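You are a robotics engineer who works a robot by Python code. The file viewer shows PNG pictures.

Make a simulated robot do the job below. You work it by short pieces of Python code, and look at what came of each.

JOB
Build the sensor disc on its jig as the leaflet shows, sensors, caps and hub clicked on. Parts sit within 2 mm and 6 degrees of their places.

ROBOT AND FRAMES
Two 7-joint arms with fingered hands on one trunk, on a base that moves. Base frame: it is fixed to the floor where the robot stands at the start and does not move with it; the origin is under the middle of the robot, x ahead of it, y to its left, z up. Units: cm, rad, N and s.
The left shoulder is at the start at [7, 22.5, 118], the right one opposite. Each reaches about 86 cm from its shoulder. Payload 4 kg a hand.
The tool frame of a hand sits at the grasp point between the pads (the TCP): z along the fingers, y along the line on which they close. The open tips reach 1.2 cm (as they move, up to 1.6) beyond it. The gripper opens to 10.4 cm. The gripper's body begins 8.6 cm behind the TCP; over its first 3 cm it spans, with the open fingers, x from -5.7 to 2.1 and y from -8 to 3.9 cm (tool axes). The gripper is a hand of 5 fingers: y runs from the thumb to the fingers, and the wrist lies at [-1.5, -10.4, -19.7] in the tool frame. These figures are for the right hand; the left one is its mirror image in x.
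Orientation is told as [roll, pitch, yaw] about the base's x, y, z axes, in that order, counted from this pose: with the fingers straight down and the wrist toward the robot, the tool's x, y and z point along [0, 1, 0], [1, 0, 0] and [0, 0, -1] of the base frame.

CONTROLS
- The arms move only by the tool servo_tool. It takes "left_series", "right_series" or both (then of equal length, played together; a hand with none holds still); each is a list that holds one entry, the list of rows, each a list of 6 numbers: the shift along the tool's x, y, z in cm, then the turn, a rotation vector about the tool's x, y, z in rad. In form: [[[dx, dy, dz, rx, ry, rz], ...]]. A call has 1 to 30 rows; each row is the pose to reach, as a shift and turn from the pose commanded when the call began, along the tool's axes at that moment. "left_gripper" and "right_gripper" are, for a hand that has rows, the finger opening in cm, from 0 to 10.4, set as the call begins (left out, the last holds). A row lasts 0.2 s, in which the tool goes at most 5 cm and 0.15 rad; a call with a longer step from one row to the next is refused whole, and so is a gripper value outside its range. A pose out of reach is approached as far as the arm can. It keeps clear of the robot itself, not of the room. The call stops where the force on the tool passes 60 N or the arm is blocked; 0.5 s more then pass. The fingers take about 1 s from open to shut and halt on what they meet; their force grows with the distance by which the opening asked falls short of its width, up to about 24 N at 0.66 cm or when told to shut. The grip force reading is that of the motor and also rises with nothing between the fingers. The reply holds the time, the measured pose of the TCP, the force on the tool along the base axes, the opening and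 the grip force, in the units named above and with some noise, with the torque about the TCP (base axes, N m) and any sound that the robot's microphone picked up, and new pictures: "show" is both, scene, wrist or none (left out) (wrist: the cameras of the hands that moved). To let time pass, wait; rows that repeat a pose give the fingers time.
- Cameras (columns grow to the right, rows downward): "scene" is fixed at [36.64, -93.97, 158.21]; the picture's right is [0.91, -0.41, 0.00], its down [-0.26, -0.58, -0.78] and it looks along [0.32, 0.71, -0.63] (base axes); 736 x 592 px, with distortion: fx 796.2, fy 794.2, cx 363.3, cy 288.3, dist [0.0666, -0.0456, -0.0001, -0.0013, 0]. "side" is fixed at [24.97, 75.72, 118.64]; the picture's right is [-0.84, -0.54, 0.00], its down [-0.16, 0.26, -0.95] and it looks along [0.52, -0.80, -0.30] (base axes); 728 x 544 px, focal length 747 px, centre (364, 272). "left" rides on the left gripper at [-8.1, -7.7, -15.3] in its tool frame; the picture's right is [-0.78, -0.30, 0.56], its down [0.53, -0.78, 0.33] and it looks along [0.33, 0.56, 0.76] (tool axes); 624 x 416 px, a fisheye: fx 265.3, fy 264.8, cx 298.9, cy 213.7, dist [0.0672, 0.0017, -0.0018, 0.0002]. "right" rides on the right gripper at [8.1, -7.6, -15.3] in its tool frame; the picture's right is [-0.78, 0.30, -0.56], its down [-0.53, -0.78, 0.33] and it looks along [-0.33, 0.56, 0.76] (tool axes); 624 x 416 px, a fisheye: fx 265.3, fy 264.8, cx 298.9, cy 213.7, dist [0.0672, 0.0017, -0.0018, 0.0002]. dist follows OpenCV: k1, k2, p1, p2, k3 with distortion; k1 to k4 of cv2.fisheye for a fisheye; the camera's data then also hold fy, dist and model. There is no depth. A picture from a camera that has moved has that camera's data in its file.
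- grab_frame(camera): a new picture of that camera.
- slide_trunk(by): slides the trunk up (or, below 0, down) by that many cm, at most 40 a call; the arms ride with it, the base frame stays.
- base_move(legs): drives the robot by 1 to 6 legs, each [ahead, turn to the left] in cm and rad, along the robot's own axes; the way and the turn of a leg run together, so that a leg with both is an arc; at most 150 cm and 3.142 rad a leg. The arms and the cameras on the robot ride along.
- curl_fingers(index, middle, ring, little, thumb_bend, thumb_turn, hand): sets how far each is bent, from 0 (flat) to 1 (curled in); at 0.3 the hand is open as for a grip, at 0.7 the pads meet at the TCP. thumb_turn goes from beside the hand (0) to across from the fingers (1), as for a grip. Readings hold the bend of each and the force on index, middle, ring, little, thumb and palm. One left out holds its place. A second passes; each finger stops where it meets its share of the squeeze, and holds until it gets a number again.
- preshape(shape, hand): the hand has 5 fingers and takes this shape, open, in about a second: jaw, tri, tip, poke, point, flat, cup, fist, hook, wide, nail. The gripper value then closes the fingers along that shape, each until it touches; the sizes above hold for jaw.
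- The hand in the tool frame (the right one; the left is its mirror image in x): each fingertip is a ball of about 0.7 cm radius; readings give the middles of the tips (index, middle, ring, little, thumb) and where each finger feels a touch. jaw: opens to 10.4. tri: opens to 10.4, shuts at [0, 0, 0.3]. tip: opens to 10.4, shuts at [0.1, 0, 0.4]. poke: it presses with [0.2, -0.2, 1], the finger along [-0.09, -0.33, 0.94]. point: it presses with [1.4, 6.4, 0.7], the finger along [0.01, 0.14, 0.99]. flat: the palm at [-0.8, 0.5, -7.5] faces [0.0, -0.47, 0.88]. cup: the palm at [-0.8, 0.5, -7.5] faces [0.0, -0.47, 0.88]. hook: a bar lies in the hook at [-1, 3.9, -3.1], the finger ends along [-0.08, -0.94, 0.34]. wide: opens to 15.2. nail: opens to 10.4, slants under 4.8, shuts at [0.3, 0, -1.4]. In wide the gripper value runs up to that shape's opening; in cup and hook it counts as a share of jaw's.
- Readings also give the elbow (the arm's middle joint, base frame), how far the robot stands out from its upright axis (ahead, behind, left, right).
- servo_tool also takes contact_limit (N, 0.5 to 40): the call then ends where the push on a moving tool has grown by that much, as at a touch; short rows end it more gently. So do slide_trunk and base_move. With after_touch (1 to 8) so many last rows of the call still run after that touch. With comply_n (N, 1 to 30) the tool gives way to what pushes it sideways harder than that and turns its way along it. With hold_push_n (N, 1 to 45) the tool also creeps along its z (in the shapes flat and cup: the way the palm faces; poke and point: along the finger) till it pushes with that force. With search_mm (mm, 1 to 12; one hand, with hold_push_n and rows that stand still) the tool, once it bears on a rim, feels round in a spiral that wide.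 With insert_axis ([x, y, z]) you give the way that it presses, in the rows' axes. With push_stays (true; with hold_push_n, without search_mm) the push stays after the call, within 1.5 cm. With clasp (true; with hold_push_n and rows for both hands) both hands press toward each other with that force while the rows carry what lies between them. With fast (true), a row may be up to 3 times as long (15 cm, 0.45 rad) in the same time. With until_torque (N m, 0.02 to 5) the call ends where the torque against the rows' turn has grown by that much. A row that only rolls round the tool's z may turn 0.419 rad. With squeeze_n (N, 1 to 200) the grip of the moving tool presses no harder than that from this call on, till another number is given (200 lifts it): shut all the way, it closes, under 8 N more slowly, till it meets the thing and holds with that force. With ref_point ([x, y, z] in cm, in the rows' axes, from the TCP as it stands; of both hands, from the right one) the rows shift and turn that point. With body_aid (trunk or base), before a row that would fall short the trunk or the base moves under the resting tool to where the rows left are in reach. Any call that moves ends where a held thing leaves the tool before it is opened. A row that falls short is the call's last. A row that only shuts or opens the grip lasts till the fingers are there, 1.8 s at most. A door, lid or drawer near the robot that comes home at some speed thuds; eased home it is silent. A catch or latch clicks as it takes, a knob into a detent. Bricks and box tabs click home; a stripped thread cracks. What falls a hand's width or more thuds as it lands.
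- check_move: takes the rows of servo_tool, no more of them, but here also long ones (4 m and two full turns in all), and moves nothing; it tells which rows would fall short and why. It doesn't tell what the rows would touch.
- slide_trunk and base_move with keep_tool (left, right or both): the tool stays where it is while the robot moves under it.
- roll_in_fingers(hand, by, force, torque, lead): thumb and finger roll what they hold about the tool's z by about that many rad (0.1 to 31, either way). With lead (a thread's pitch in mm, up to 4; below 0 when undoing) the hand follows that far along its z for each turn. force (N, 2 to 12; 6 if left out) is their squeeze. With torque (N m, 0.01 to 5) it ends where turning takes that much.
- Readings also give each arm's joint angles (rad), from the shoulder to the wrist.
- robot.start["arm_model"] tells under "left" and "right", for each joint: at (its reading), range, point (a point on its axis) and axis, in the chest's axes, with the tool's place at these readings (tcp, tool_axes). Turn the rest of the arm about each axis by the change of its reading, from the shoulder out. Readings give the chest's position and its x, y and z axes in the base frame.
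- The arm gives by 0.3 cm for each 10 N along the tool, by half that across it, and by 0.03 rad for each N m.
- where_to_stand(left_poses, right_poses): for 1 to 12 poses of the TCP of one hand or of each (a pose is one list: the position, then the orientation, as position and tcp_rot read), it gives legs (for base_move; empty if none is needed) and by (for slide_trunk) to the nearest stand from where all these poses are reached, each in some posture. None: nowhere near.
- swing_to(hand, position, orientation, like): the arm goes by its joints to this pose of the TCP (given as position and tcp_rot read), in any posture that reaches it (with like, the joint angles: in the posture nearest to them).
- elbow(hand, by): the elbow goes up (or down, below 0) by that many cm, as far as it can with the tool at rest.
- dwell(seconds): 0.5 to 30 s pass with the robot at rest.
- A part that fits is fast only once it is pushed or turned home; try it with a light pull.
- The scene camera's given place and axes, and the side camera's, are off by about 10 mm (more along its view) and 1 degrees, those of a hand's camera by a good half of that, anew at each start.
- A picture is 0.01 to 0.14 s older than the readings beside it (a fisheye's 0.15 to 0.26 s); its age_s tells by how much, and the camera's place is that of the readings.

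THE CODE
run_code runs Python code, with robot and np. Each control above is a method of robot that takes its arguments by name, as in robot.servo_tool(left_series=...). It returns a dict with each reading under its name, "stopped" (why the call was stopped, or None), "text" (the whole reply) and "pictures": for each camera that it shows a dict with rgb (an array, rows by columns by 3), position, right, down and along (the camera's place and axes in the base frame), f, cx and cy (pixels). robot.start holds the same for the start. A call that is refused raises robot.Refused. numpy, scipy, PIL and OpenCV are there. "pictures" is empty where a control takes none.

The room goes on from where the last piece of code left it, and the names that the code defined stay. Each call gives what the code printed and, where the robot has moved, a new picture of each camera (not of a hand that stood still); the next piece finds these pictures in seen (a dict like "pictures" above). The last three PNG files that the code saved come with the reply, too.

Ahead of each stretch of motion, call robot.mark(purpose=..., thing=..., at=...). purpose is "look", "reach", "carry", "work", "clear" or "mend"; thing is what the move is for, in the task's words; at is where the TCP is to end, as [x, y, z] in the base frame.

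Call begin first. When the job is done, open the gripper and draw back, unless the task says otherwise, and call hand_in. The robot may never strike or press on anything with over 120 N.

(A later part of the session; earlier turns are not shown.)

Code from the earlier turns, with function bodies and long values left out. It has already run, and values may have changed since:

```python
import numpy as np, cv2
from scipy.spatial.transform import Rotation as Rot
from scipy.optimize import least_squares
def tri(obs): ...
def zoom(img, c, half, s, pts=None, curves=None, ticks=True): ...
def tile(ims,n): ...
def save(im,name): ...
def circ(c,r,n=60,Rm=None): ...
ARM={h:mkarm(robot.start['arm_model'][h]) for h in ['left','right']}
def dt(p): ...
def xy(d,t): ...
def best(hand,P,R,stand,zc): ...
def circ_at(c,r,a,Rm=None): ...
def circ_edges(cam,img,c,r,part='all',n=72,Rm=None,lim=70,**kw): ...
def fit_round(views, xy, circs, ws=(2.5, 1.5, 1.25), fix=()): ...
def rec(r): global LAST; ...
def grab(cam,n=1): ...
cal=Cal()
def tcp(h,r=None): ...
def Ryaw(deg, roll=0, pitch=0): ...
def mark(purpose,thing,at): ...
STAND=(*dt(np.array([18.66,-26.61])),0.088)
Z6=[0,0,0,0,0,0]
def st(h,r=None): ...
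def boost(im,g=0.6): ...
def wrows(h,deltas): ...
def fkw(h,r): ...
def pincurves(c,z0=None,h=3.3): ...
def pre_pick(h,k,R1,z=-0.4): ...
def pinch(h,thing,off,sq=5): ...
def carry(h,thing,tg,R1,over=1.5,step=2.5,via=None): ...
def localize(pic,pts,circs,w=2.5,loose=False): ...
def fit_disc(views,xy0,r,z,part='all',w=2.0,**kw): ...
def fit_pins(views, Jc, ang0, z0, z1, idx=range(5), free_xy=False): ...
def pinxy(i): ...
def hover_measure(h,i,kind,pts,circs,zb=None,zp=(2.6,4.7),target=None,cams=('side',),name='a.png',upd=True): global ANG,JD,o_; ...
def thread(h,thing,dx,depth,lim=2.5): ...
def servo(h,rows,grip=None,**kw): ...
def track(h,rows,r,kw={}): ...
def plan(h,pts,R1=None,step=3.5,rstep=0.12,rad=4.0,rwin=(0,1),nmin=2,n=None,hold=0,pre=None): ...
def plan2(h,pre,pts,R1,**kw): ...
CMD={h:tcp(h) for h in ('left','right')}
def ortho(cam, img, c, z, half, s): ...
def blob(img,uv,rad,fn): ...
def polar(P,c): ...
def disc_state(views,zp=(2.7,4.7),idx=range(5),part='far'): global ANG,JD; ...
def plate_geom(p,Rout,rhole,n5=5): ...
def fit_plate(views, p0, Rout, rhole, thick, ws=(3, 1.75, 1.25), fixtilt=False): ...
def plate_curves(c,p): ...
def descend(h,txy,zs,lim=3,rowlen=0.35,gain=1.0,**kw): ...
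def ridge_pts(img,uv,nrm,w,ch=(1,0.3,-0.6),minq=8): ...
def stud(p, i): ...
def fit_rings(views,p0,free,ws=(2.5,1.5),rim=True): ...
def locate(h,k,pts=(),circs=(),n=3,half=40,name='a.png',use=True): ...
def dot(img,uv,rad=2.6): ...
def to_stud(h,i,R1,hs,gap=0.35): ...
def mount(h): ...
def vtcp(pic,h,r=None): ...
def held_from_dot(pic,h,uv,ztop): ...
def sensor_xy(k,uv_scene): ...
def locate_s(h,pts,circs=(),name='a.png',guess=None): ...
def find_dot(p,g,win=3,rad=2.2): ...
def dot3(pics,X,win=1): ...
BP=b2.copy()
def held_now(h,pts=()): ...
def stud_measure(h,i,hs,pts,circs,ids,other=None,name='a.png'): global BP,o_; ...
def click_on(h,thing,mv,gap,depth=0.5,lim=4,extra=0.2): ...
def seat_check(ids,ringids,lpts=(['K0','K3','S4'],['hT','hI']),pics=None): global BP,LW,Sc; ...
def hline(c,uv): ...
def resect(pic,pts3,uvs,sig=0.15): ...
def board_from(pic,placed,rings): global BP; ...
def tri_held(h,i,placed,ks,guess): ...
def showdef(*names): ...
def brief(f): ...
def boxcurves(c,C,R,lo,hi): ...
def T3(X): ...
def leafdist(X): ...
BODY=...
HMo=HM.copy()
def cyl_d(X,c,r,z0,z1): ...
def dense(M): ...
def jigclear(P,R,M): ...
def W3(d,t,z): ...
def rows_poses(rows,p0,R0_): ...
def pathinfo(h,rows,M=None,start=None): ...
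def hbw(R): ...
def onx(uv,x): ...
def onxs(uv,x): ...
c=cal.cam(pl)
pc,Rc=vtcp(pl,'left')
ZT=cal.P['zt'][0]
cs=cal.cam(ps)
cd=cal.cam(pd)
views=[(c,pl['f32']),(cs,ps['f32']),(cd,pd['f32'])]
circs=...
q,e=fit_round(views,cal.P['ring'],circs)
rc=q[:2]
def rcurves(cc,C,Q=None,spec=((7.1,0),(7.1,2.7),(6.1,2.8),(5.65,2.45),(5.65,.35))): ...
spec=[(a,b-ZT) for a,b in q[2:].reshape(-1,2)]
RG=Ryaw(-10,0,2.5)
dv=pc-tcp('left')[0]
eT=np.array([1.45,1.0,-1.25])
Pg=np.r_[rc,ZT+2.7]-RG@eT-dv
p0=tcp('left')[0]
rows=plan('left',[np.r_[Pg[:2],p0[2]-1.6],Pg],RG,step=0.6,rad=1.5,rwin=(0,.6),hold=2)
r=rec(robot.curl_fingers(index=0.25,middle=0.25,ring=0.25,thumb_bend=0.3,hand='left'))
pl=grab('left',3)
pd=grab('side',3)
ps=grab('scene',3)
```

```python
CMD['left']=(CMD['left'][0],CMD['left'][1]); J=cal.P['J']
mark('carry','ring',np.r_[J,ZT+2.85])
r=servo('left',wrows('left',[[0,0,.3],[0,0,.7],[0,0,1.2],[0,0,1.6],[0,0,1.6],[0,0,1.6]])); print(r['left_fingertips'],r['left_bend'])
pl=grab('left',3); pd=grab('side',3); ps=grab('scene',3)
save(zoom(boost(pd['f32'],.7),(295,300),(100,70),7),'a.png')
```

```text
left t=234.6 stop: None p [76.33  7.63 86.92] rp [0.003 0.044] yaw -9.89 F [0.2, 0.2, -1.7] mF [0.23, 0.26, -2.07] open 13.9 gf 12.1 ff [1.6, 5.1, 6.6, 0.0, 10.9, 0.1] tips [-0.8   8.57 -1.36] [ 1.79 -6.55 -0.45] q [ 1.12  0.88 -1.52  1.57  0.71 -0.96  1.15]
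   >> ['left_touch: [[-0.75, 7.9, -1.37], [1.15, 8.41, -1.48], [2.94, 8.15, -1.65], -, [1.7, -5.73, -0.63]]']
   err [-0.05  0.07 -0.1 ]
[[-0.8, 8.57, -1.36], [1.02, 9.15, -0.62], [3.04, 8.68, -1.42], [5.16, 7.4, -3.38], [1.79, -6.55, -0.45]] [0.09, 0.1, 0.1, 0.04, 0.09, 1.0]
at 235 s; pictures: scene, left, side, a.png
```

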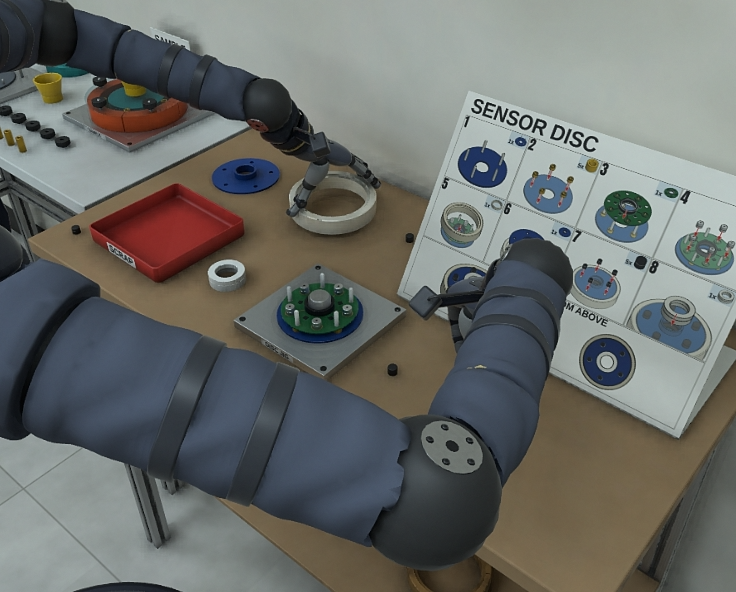

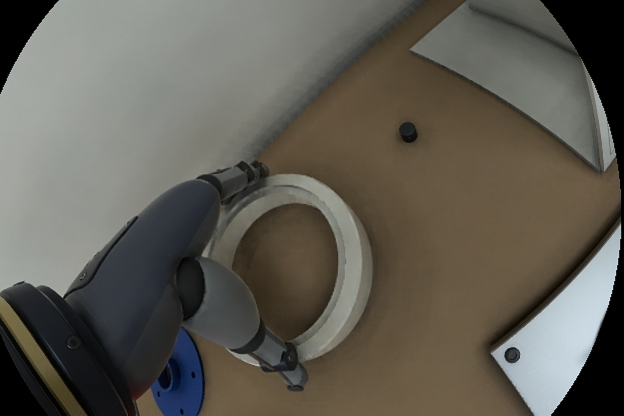

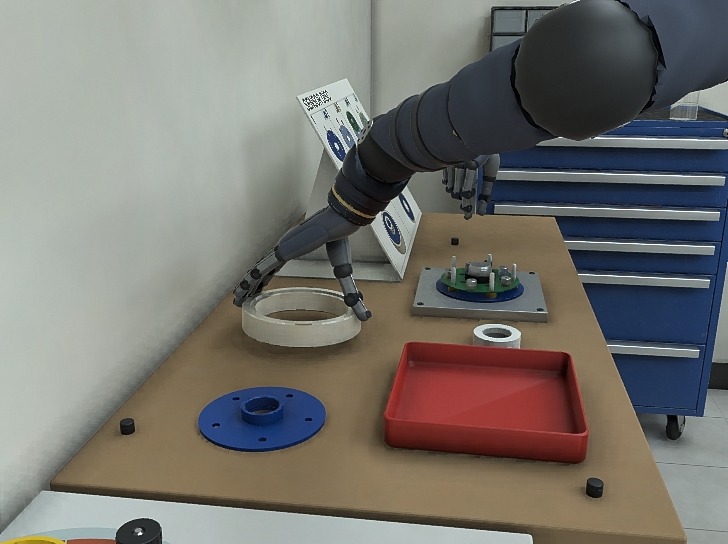

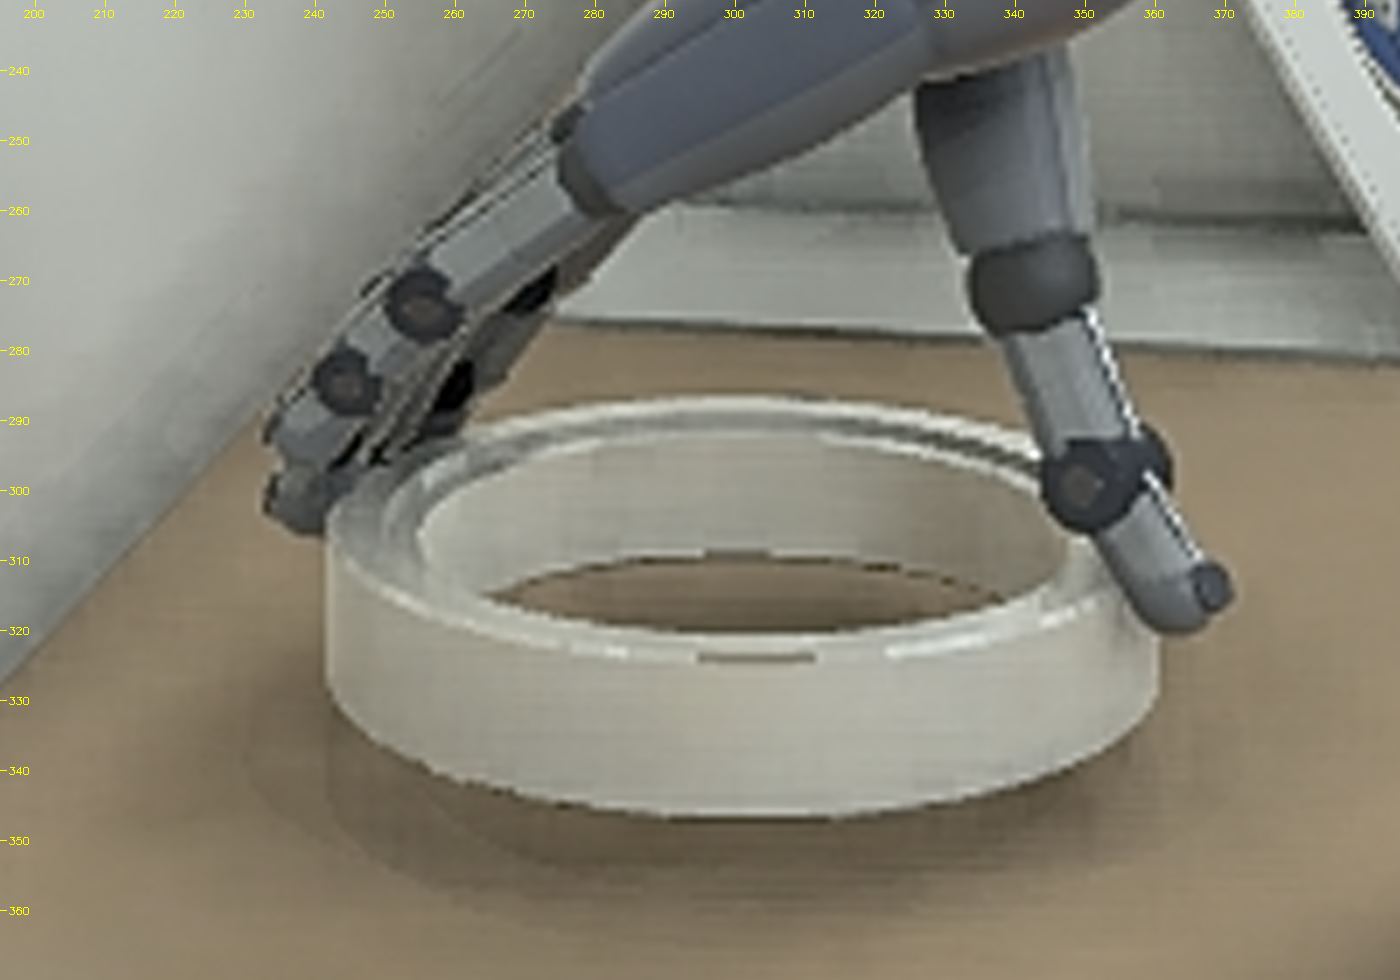

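```python
RC=[(6.993,2.826,'far',85),(7.091,0.142,'near',60),(5.539,2.53,'near',60),(5.57,0.30,'far',50),(6.165,2.812,'far',60),(5.535,2.514,'far',60)]
def Qof(p): return Rot.from_rotvec([p[3],p[4],0]).as_matrix()
def fit_obj(views,p0,CS,ws=(3.5,2.5,1.5,1.25),free=(0,1,2,3,4)):
    p=np.array(p0,float); free=list(free)
    for w in ws:
        Q=Qof(p); E=[]
        for cam,img,*use in views:
            for j,(r_,z,part,lim) in enumerate(CS):
                if use and j not in use[0]: continue
                E.append((cam,r_,z,*circ_edges(cam,img,p[:3]+Q[:,2]*z,r_,part,n=100,Rm=Q,lim=lim,w=w)))
        def res(x):
            q=p.copy(); q[free]=x; Q=Qof(q)
            return np.concatenate([((cam.proj(circ_at(q[:3]+Q[:,2]*z,r_,a,Q))-e)*n).sum(1) for cam,r_,z,a,e,n in E])
        o=least_squares(res,p[free],loss='cauchy',f_scale=0.3*w/1.25); p[free]=o.x
    return p,np.median(np.abs(o.fun))
def ocurves(cc,p,CS): 
    Q=Qof(p); return [cc.proj(circ(p[:3]+Q[:,2]*z,r_,90,Q)) for r_,z,*_ in CS]
localize(pl,['K3','C3'],[]); c=cal.cam(pl); cs=cal.cam(ps); cd=cal.cam(pd); pc,Rc=vtcp(pl,'left')
RPo,e=fit_obj([(c,pl['f32']),(cs,ps['f32']),(cd,pd['f32'])],np.r_[rc+[0.1,0.2],ZT+1.1,0,0],RC); print(RPo-[0,0,ZT,0,0],e,np.degrees(RPo[3:]))
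hR=(RPo[:3]-pc)@Rc; nR=Qof(RPo)[:,2]@Rc; print('in tool',hR,nR,'vis-read',pc-tcp('left')[0])
g=robot.grab_frame(camera='left'); print(g.get('time'),g.keys())
pl2=grab('left',3); print('image change',np.abs(pl2['f32']-pl['f32'])[170:370,200:380].mean())
R2,e=fit_obj([(c,pl2['f32'])],RPo,RC,ws=(1.5,1.25)); R1_,e=fit_obj([(c,pl['f32'])],RPo,RC,ws=(1.5,1.25)); print(R2-R1_,R1_-RPo)
save(tile([zoom(pl['f32'],(290,270),100,5,curves=ocurves(c,RPo,RC)),zoom(pd['f32'],(304,316),(70,70),7,curves=ocurves(cd,RPo,RC))],2),'a.png')
```

```text
52 left [-0.001 -0.001  0.002  0.074  0.033  0.056] K3(0.0,0.0) C3(-0.2,-0.3) 
[77.296  9.491  1.205  0.052 -0.006] 0.23840392011847944 [ 2.959 -0.344]
in tool [1.531 1.39  1.643] [-0.047 -0.065 -0.997] vis-read [0.093 0.042 0.032]
None dict_keys(['stopped', 'text', 'taken', 'pictures'])
image change 1.2643054
[-0.001  0.001  0.     0.     0.   ] [ 0.01   0.018 -0.062  0.001  0.003]
at 235 s; pictures: a.png
```

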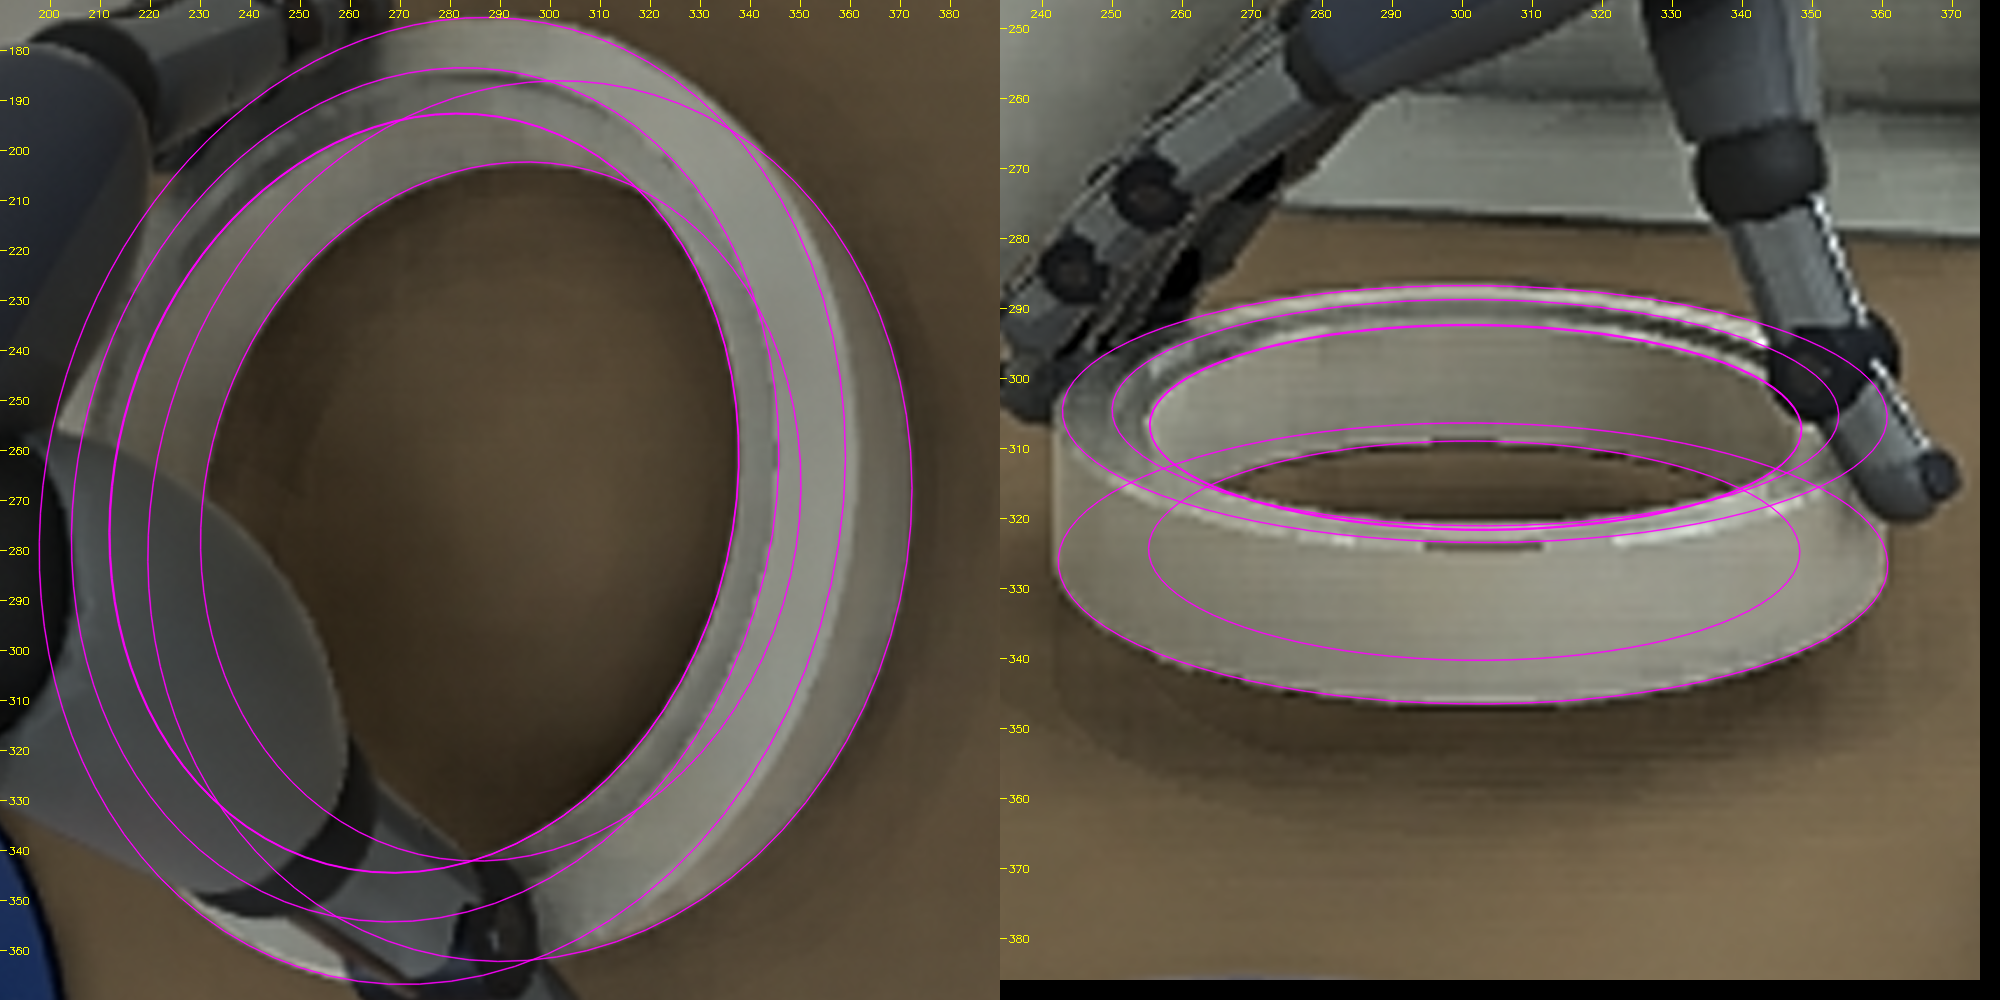

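```python
h='left'
def level(Rc_,n_tool,yaw=None):
    n=Rc_@n_tool; ax=np.cross(n,[0,0,1]); R=Rot.from_rotvec(ax/np.linalg.norm(ax)*np.arcsin(np.linalg.norm(ax))).as_matrix()@Rc_
    return R
R1=level(CMD[h][1],nR); JB=BP[:2].copy()
def Pring(z,R=R1,hh=hR): return np.r_[JB,ZT+z]-R@hh
p0=CMD[h][0]; top=Pring(6.3)
pts=[np.r_[p0[:2]+0.25*(top[:2]-p0[:2]),top[2]],top,Pring(5.5)]
rows=plan(h,pts,R1,step=2.4,rad=3,rwin=(0.05,0.6)); print(len(rows)); 
for P,R in rows_poses(rows,*CMD[h]):
    C_=P+R@hR; print(T3(C_)[0].round(1)-[0,0,round(ZT,1)],round(np.linalg.norm(C_[:2]-JB),1))
mark('carry','ring',Pring(1.4)); r=servo(h,rows); print(r['left_fingertips'])
r=descend(h,Pring(0)[:2],[Pring(3.3)[2]],lim=2.5,rowlen=0.55)
r=servo(h,[Z6]*2); print(r['left_fingertips'])
pl=grab('left',3); pd=grab('side',3); ps=grab('scene',3); pr=grab('right',3)
```

```text
16
[ 73.4 -24.5   2. ] 26.1
[ 72.6 -25.1   2.7] 25.1
[ 71.6 -25.9   3.7] 23.8
[ 70.5 -26.8   4.7] 22.4
[ 69.1 -27.9   5.7] 20.6
[ 67.5 -29.2   6.3] 18.6
[ 65.7 -30.6   6.4] 16.3
[ 63.9 -32.    6.4] 14.0
[ 62.1 -33.4   6.3] 11.7
[ 60.3 -34.8   6.3] 9.4
[ 58.7 -36.2   6.3] 7.3
[ 57.1 -37.4   6.3] 5.3
[ 55.7 -38.5   6.3] 3.5
[ 54.5 -39.5   6.3] 1.9
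[ 53.5 -40.3   6.2] 0.6
[ 53.  -40.7   5.5] 0.0
left t=237.1 stop: stopped in row 11 (left hand): the held thing left the tool; the commanded pose is now the measured one p [69.68 -5.38 92.15] rp [-0.046  0.055] yaw -10.06 F [0.0, -0.3, -0.3] mF None open 11.58 gf 0.1 ff [0.0, 0.0, 0.0, 0.1, 0.0, 0.0] tips [-0.79  8.44 -1.28] [ 1.85 -4.28  0.27] q [ 1.16  0.8  -1.51  1.96  0.63 -1.31  1.47]
   >> ['stopped in row 11 (left hand): the held thing left the tool; the commanded pose is now the measured one']
[[-0.79, 8.44, -1.28], [1.06, 8.5, -0.21], [2.83, 7.9, -0.88], [5.2, 7.34, -3.56], [1.85, -4.28, 0.27]]
left t=243.0 stop: None p [ 64.25 -16.68  89.32] rp [-0.045  0.059] yaw -10.17 F [0.3, -0.6, 0.0] mF None open 11.59 gf 0.1 ff [0.1, 0.0, 0.1, 0.1, 0.0, 0.1] tips [-0.79  8.44 -1.28] [ 1.85 -4.28  0.27] q [ 1.06  0.52 -1.57  2.01  0.47 -1.55  1.7 ]
   err [-0.   -0.26  0.1 ]
   off line [-0.03 -0.27]
left t=243.4 stop: None p [ 64.25 -16.65  89.33] rp [-0.045  0.06 ] yaw -10.06 F [0.1, 0.1, -0.1] mF [-0.17, -0.02, -0.13] open 11.59 gf 0.0 ff [0.0, 0.0, 0.0, 0.0, 0.1, 0.0] tips [-0.79  8.44 -1.28] [ 1.85 -4.28  0.27] q [ 1.06  0.52 -1.57  2.01  0.47 -1.55  1.7 ]
   err [-0.   -0.18  0.09]
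[[-0.79, 8.44, -1.28], [1.06, 8.5, -0.21], [2.83, 7.9, -0.88], [5.2, 7.34, -3.56], [1.85, -4.28, 0.27]]
at 243 s; pictures: scene, left, side
```

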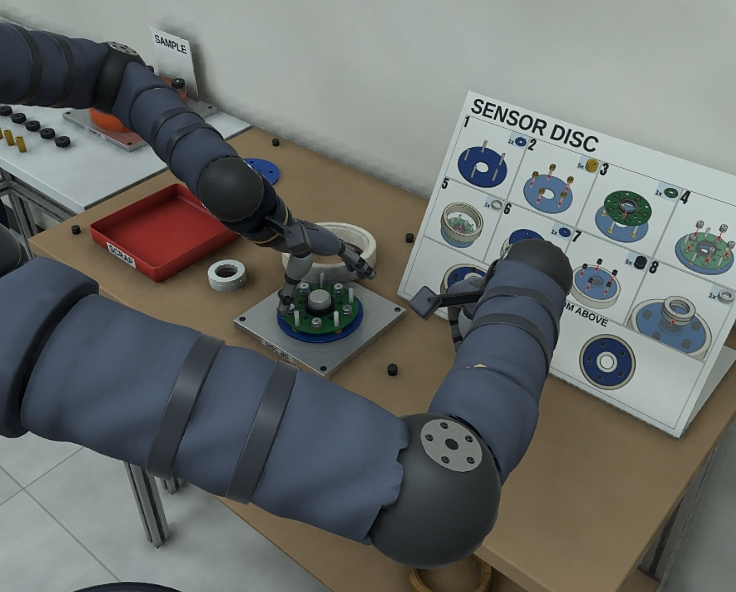

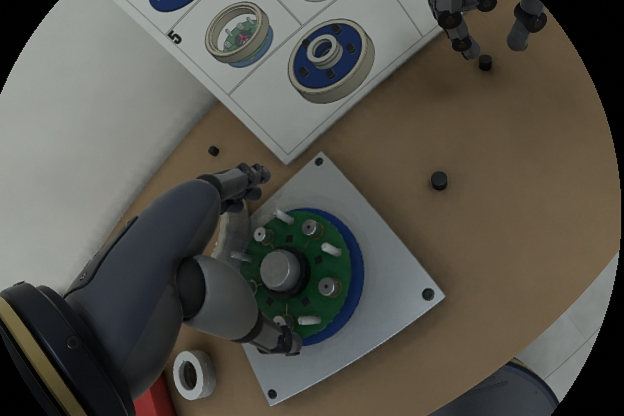

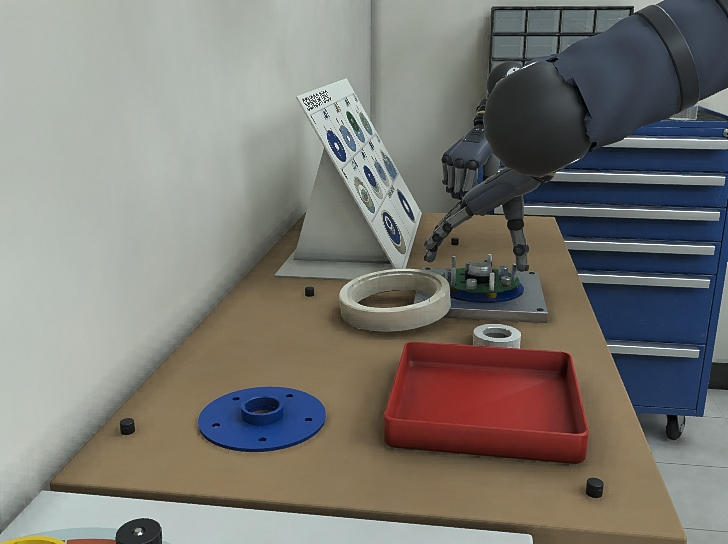

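```python
cs=cal.cam(ps); cd=cal.cam(pd)
X=tri([(cs,np.array([331,243.])),(cd,np.array([395,289.]))]); print(X,dt(X[:2]))
best_=None
for rx in (-0.12,-0.06,0):
  for ry in (0,0.06,0.12):
    q,e=fit_obj([(cs,ps['f32']),(cd,pd['f32'])],np.r_[X[:2],ZT+0.9,rx,ry],RC,ws=(5,3.5,2.5,1.5,1.25))
    if best_ is None or e<best_[1]: best_=(q,e)
RPo,e=best_; print(RPo-[0,0,ZT,0,0],e,np.degrees(RPo[3:]),dt(RPo[:2]))
localize(pl,['K0','K1','K2','C1'],[]); c=cal.cam(pl)
for i in range(5):
    try:
        Y,e=dot3([ps,pl],stud(BP,i)[0]+[0,0,1.12],2); print('sensor',i,Y-stud(BP,i)[0],e)
    except Exception as ex: print(i,ex)
save(tile([zoom(ps['f32'],(325,275),(70,70),7,curves=ocurves(cs,RPo,RC)),zoom(pd['f32'],(430,285),(100,70),7,curves=ocurves(cd,RPo,RC))],2),'a.png')
save(tile([zoom(ps['f32'],(325,295),(70,50),8),zoom(pl['f32'],(295,275),(80,80),5)],2),'b.png')
```

```text
[71.803 -2.791 87.598] [ 63.988 -32.696]
[71.498 -2.8    0.815 -0.096  0.058] 0.12781413693704638 [-5.492  3.34 ] [ 63.708 -32.575]
53 left [ 0.001  0.     0.001 -0.005  0.081  0.054] K0(-0.0,0.2) K1(-0.1,0.0) K2(-0.0,0.0) C1(-0.1,-0.1) 
sensor 0 [ 0.025 -0.02   1.17 ] [[-0.02, 0.0], [0.01, -0.05]]
sensor 1 [0.032 0.021 1.15 ] [[-0.01, 0.01], [-0.01, -0.02]]
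sensor 2 [0.058 0.053 1.092] [[0.04, -0.03], [0.03, 0.07]]
sensor 3 [-0.357 -1.929  2.669] [[1.85, 0.08], [-1.0, 3.12]]
sensor 4 [-0.112 -0.338  1.847] [[0.94, 0.34], [-1.0, 1.52]]
at 243 s; pictures: none, as the robot has not moved
```

View a.png

```text
The path a.png is not an absolute path, it should start with `/`. Maybe you meant /a.png?
```

```python
import os; print(os.getcwd())
save(np.vstack([zoom(ps['f32'],(325,275),(100,70),7,curves=ocurves(cs,RPo,RC)),zoom(pd['f32'],(430,285),(100,70),7,curves=ocurves(cd,RPo,RC))]),'c.png')
save(tile([zoom(ps['f32'],(325,295),(60,50),8),zoom(boost(pl['f32'],.7),(295,275),(80,80),5)],2),'d.png')
```

```text
/workdir/runs/start0
at 243 s; pictures: c.png, d.png
```

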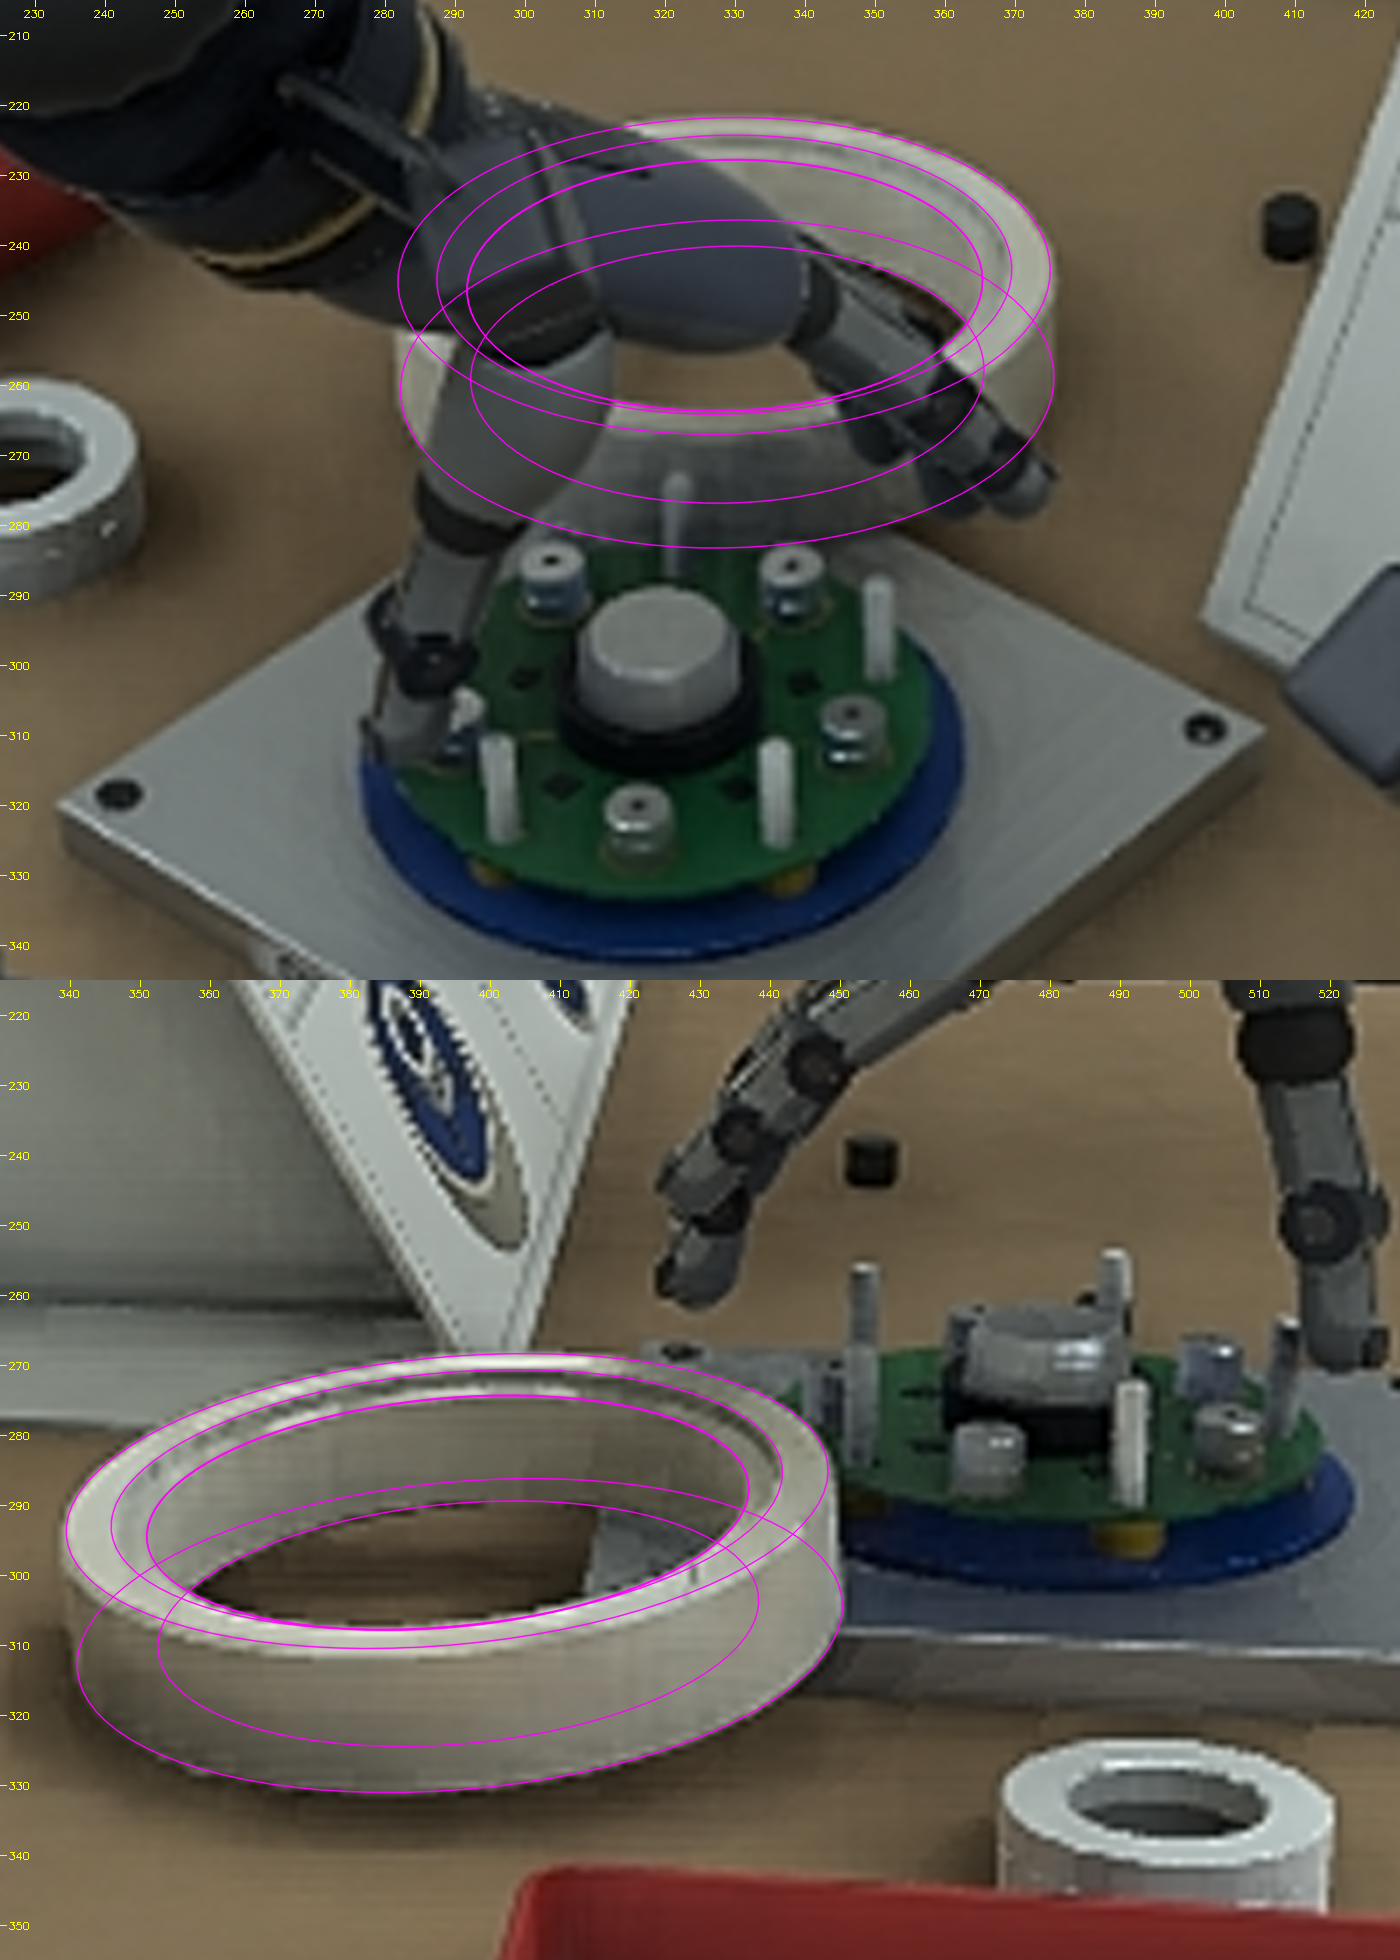

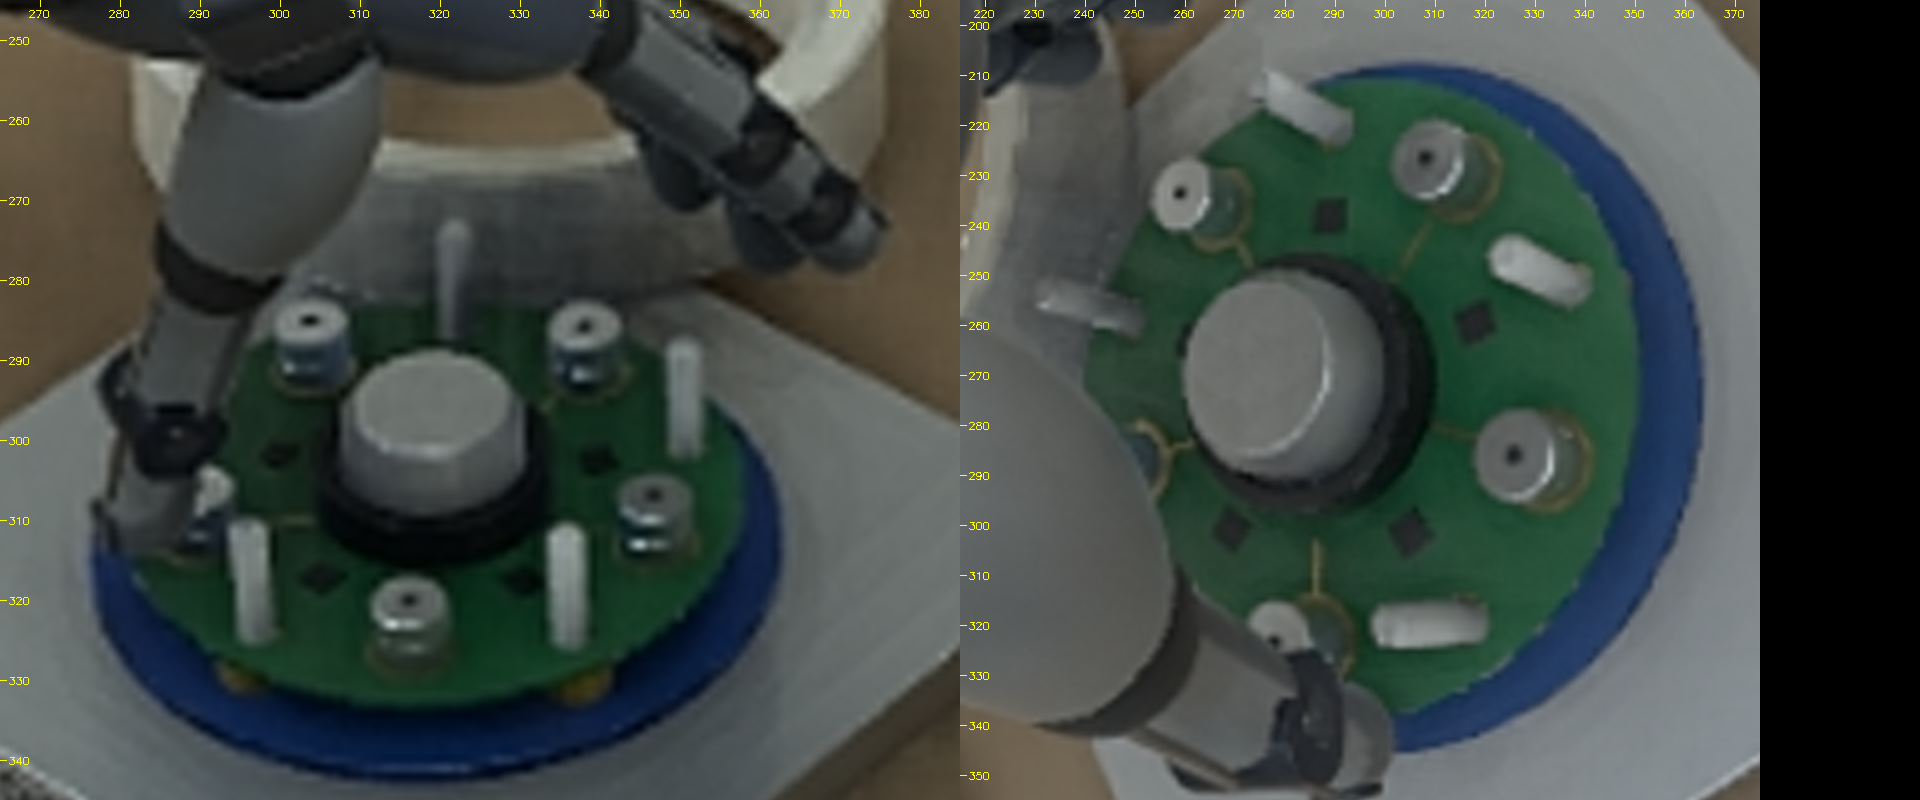

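```python
def ring_grip(p,yaw,pitch=9,tm=(0.0,-0.05,0.32),rad=6.27,hh=2.02):
    Q=Qof(p); R=Q@Ryaw(yaw,0,pitch); u=Q@np.r_[xy(np.cos(np.radians(yaw)),np.sin(np.radians(yaw))),0]
    return p[:3]+u*rad+Q[:,2]*hh-R@np.array(tm),R
seat=np.r_[BP[:2],ZT+1.4,0,0]
for yaw in (20,-20,-52):
    for nm,p_ in (('pick',RPo),('seat',seat)):
        P,R=ring_grip(p_,yaw); mg,q=best('left',P,R,STAND,126.1)
        print(yaw,nm,T3(P)[0].round(1),'reach %.2f'%mg,q.round(2),'leaf %.1f'%min((leafdist(P+BODY[:,:3]@R.T)-BODY[:,3]).min(),(leafdist(P+HMo[:,:3]@R.T+R[:,1]*.8)-HMo[:,3]).min()))
print(ARM['left']['range'])
print([np.degrees(np.arctan2(*(dt(pinxy(i))-dt(BP[:2]))[::-1])).round(1) for i in range(5)],[np.degrees(np.arctan2(*(dt(stud(BP,i)[0][:2])-dt(BP[:2]))[::-1])).round(1) for i in range(5)])
```

```text
20 pick [ 69.9 -30.3  86.5] reach 0.75 [ 1.37  0.66 -1.82  1.43  1.04 -1.16  1.68] leaf 6.4
20 seat [ 58.9 -38.5  87.8] reach 0.60 [ 1.45  0.45 -1.96  1.73  0.94 -1.4   2.16] leaf 7.7
-20 pick [ 69.9 -34.6  86.8] reach 0.92 [ 1.03  0.65 -1.26  1.39  0.93 -1.08  0.79] leaf 8.9
-20 seat [ 58.9 -42.9  87.8] reach 0.67 [ 1.4   0.49 -1.89  1.71  0.83 -1.11  1.5 ] leaf 2.8
-52 pick [ 67.8 -37.5  87.1] reach 1.05 [ 1.1   0.65 -1.37  1.34  1.27 -0.91  0.14] leaf 3.2
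-52 seat [ 56.9 -45.7  87.8] reach 0.84 [ 1.05  0.51 -1.42  1.67  0.82 -1.11  0.66] leaf 4.4
[[-1.152  2.967]
 [-0.401  2.566]
 [-2.566  2.566]
 [ 0.035  2.513]
 [-2.862  2.862]
 [-2.007  2.007]
 [-3.002  3.002]]
[np.float64(-179.3), np.float64(-107.0), np.float64(-36.2), np.float64(34.8), np.float64(107.4)] [np.float64(-141.9), np.float64(-69.9), np.float64(2.1), np.float64(74.1), np.float64(146.1)]
at 243 s; pictures: none, as the robot has not moved
```

```python
h='left'; YW=21; Pg,RG=ring_grip(RPo,YW); p0=CMD[h][0]
mark('mend','ring',Pg)
hov=Pg+[0,0,5.5]
rows=plan(h,[p0+[0.5,1,3.2],hov],RG,step=2.8,rad=3,rwin=(0.15,0.9)); print(len(rows))
r=servo(h,rows); assert r['stopped'] is None
r=rec(robot.preshape(shape='tri',hand=h)); st(h,r)
r=servo(h,plan(h,[Pg+[0,0,2.4]],RG,n=5,hold=2),grip=3.0,squeeze_n=200); print(r['left_fingertips'])
pl=grab('left',3); pd=grab('side',3); ps=grab('scene',3)
save(zoom(boost(pd['f32'],.7),(390,270),(100,70),7),'a.png'); save(zoom(boost(pl['f32'],.7),(320,290),(150,126),4),'b.png')
```

```text
11
left t=246.0 stop: None p [76.31  1.98 92.29] rp [-0.027  0.265] yaw 20.60 F [0.8, 0.4, 0.0] mF None open 11.59 gf 0.0 ff [0.0, 0.1, 0.0, 0.0, 0.1, 0.0] tips [-0.79  8.44 -1.28] [ 1.85 -4.28  0.27] q [ 1.16  0.7  -1.34  1.51  0.88 -1.47  1.53]
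   err [0.26 0.02 0.31]
left t=246.9 stop: None p [76.27  1.95 92.29] rp [-0.025  0.264] yaw 20.71 F [-0.8, -0.2, 0.2] mF None open 9.82 gf 0.0 ff [0.1, 0.1, 0.1, 0.1, 0.0, 0.0] tips [-0.95  5.88  0.19] [ 0.03 -5.91  0.16] q [ 1.16  0.7  -1.34  1.51  0.88 -1.47  1.54]
left t=248.8 stop: None p [76.05  1.96 88.9 ] rp [-0.026  0.264] yaw 20.54 F [0.1, 0.1, 0.6] mF [0.2, 0.4, -0.09] open 2.98 gf 0.0 ff [0.0, 0.0, 0.1, 0.0, 0.0, 0.1] tips [-0.78  1.98  0.28] [-0.07 -1.95  0.17] q [ 1.13  0.68 -1.38  1.47  0.86 -1.4   1.55]
   err [-0.    0.    0.02]
[[-0.78, 1.98, 0.28], [0.9, 2.13, 0.47], [2.48, -0.74, -5.62], [3.56, -0.78, -6.22], [-0.07, -1.95, 0.17]]
at 249 s; pictures: scene, left, side, a.png, b.png
```

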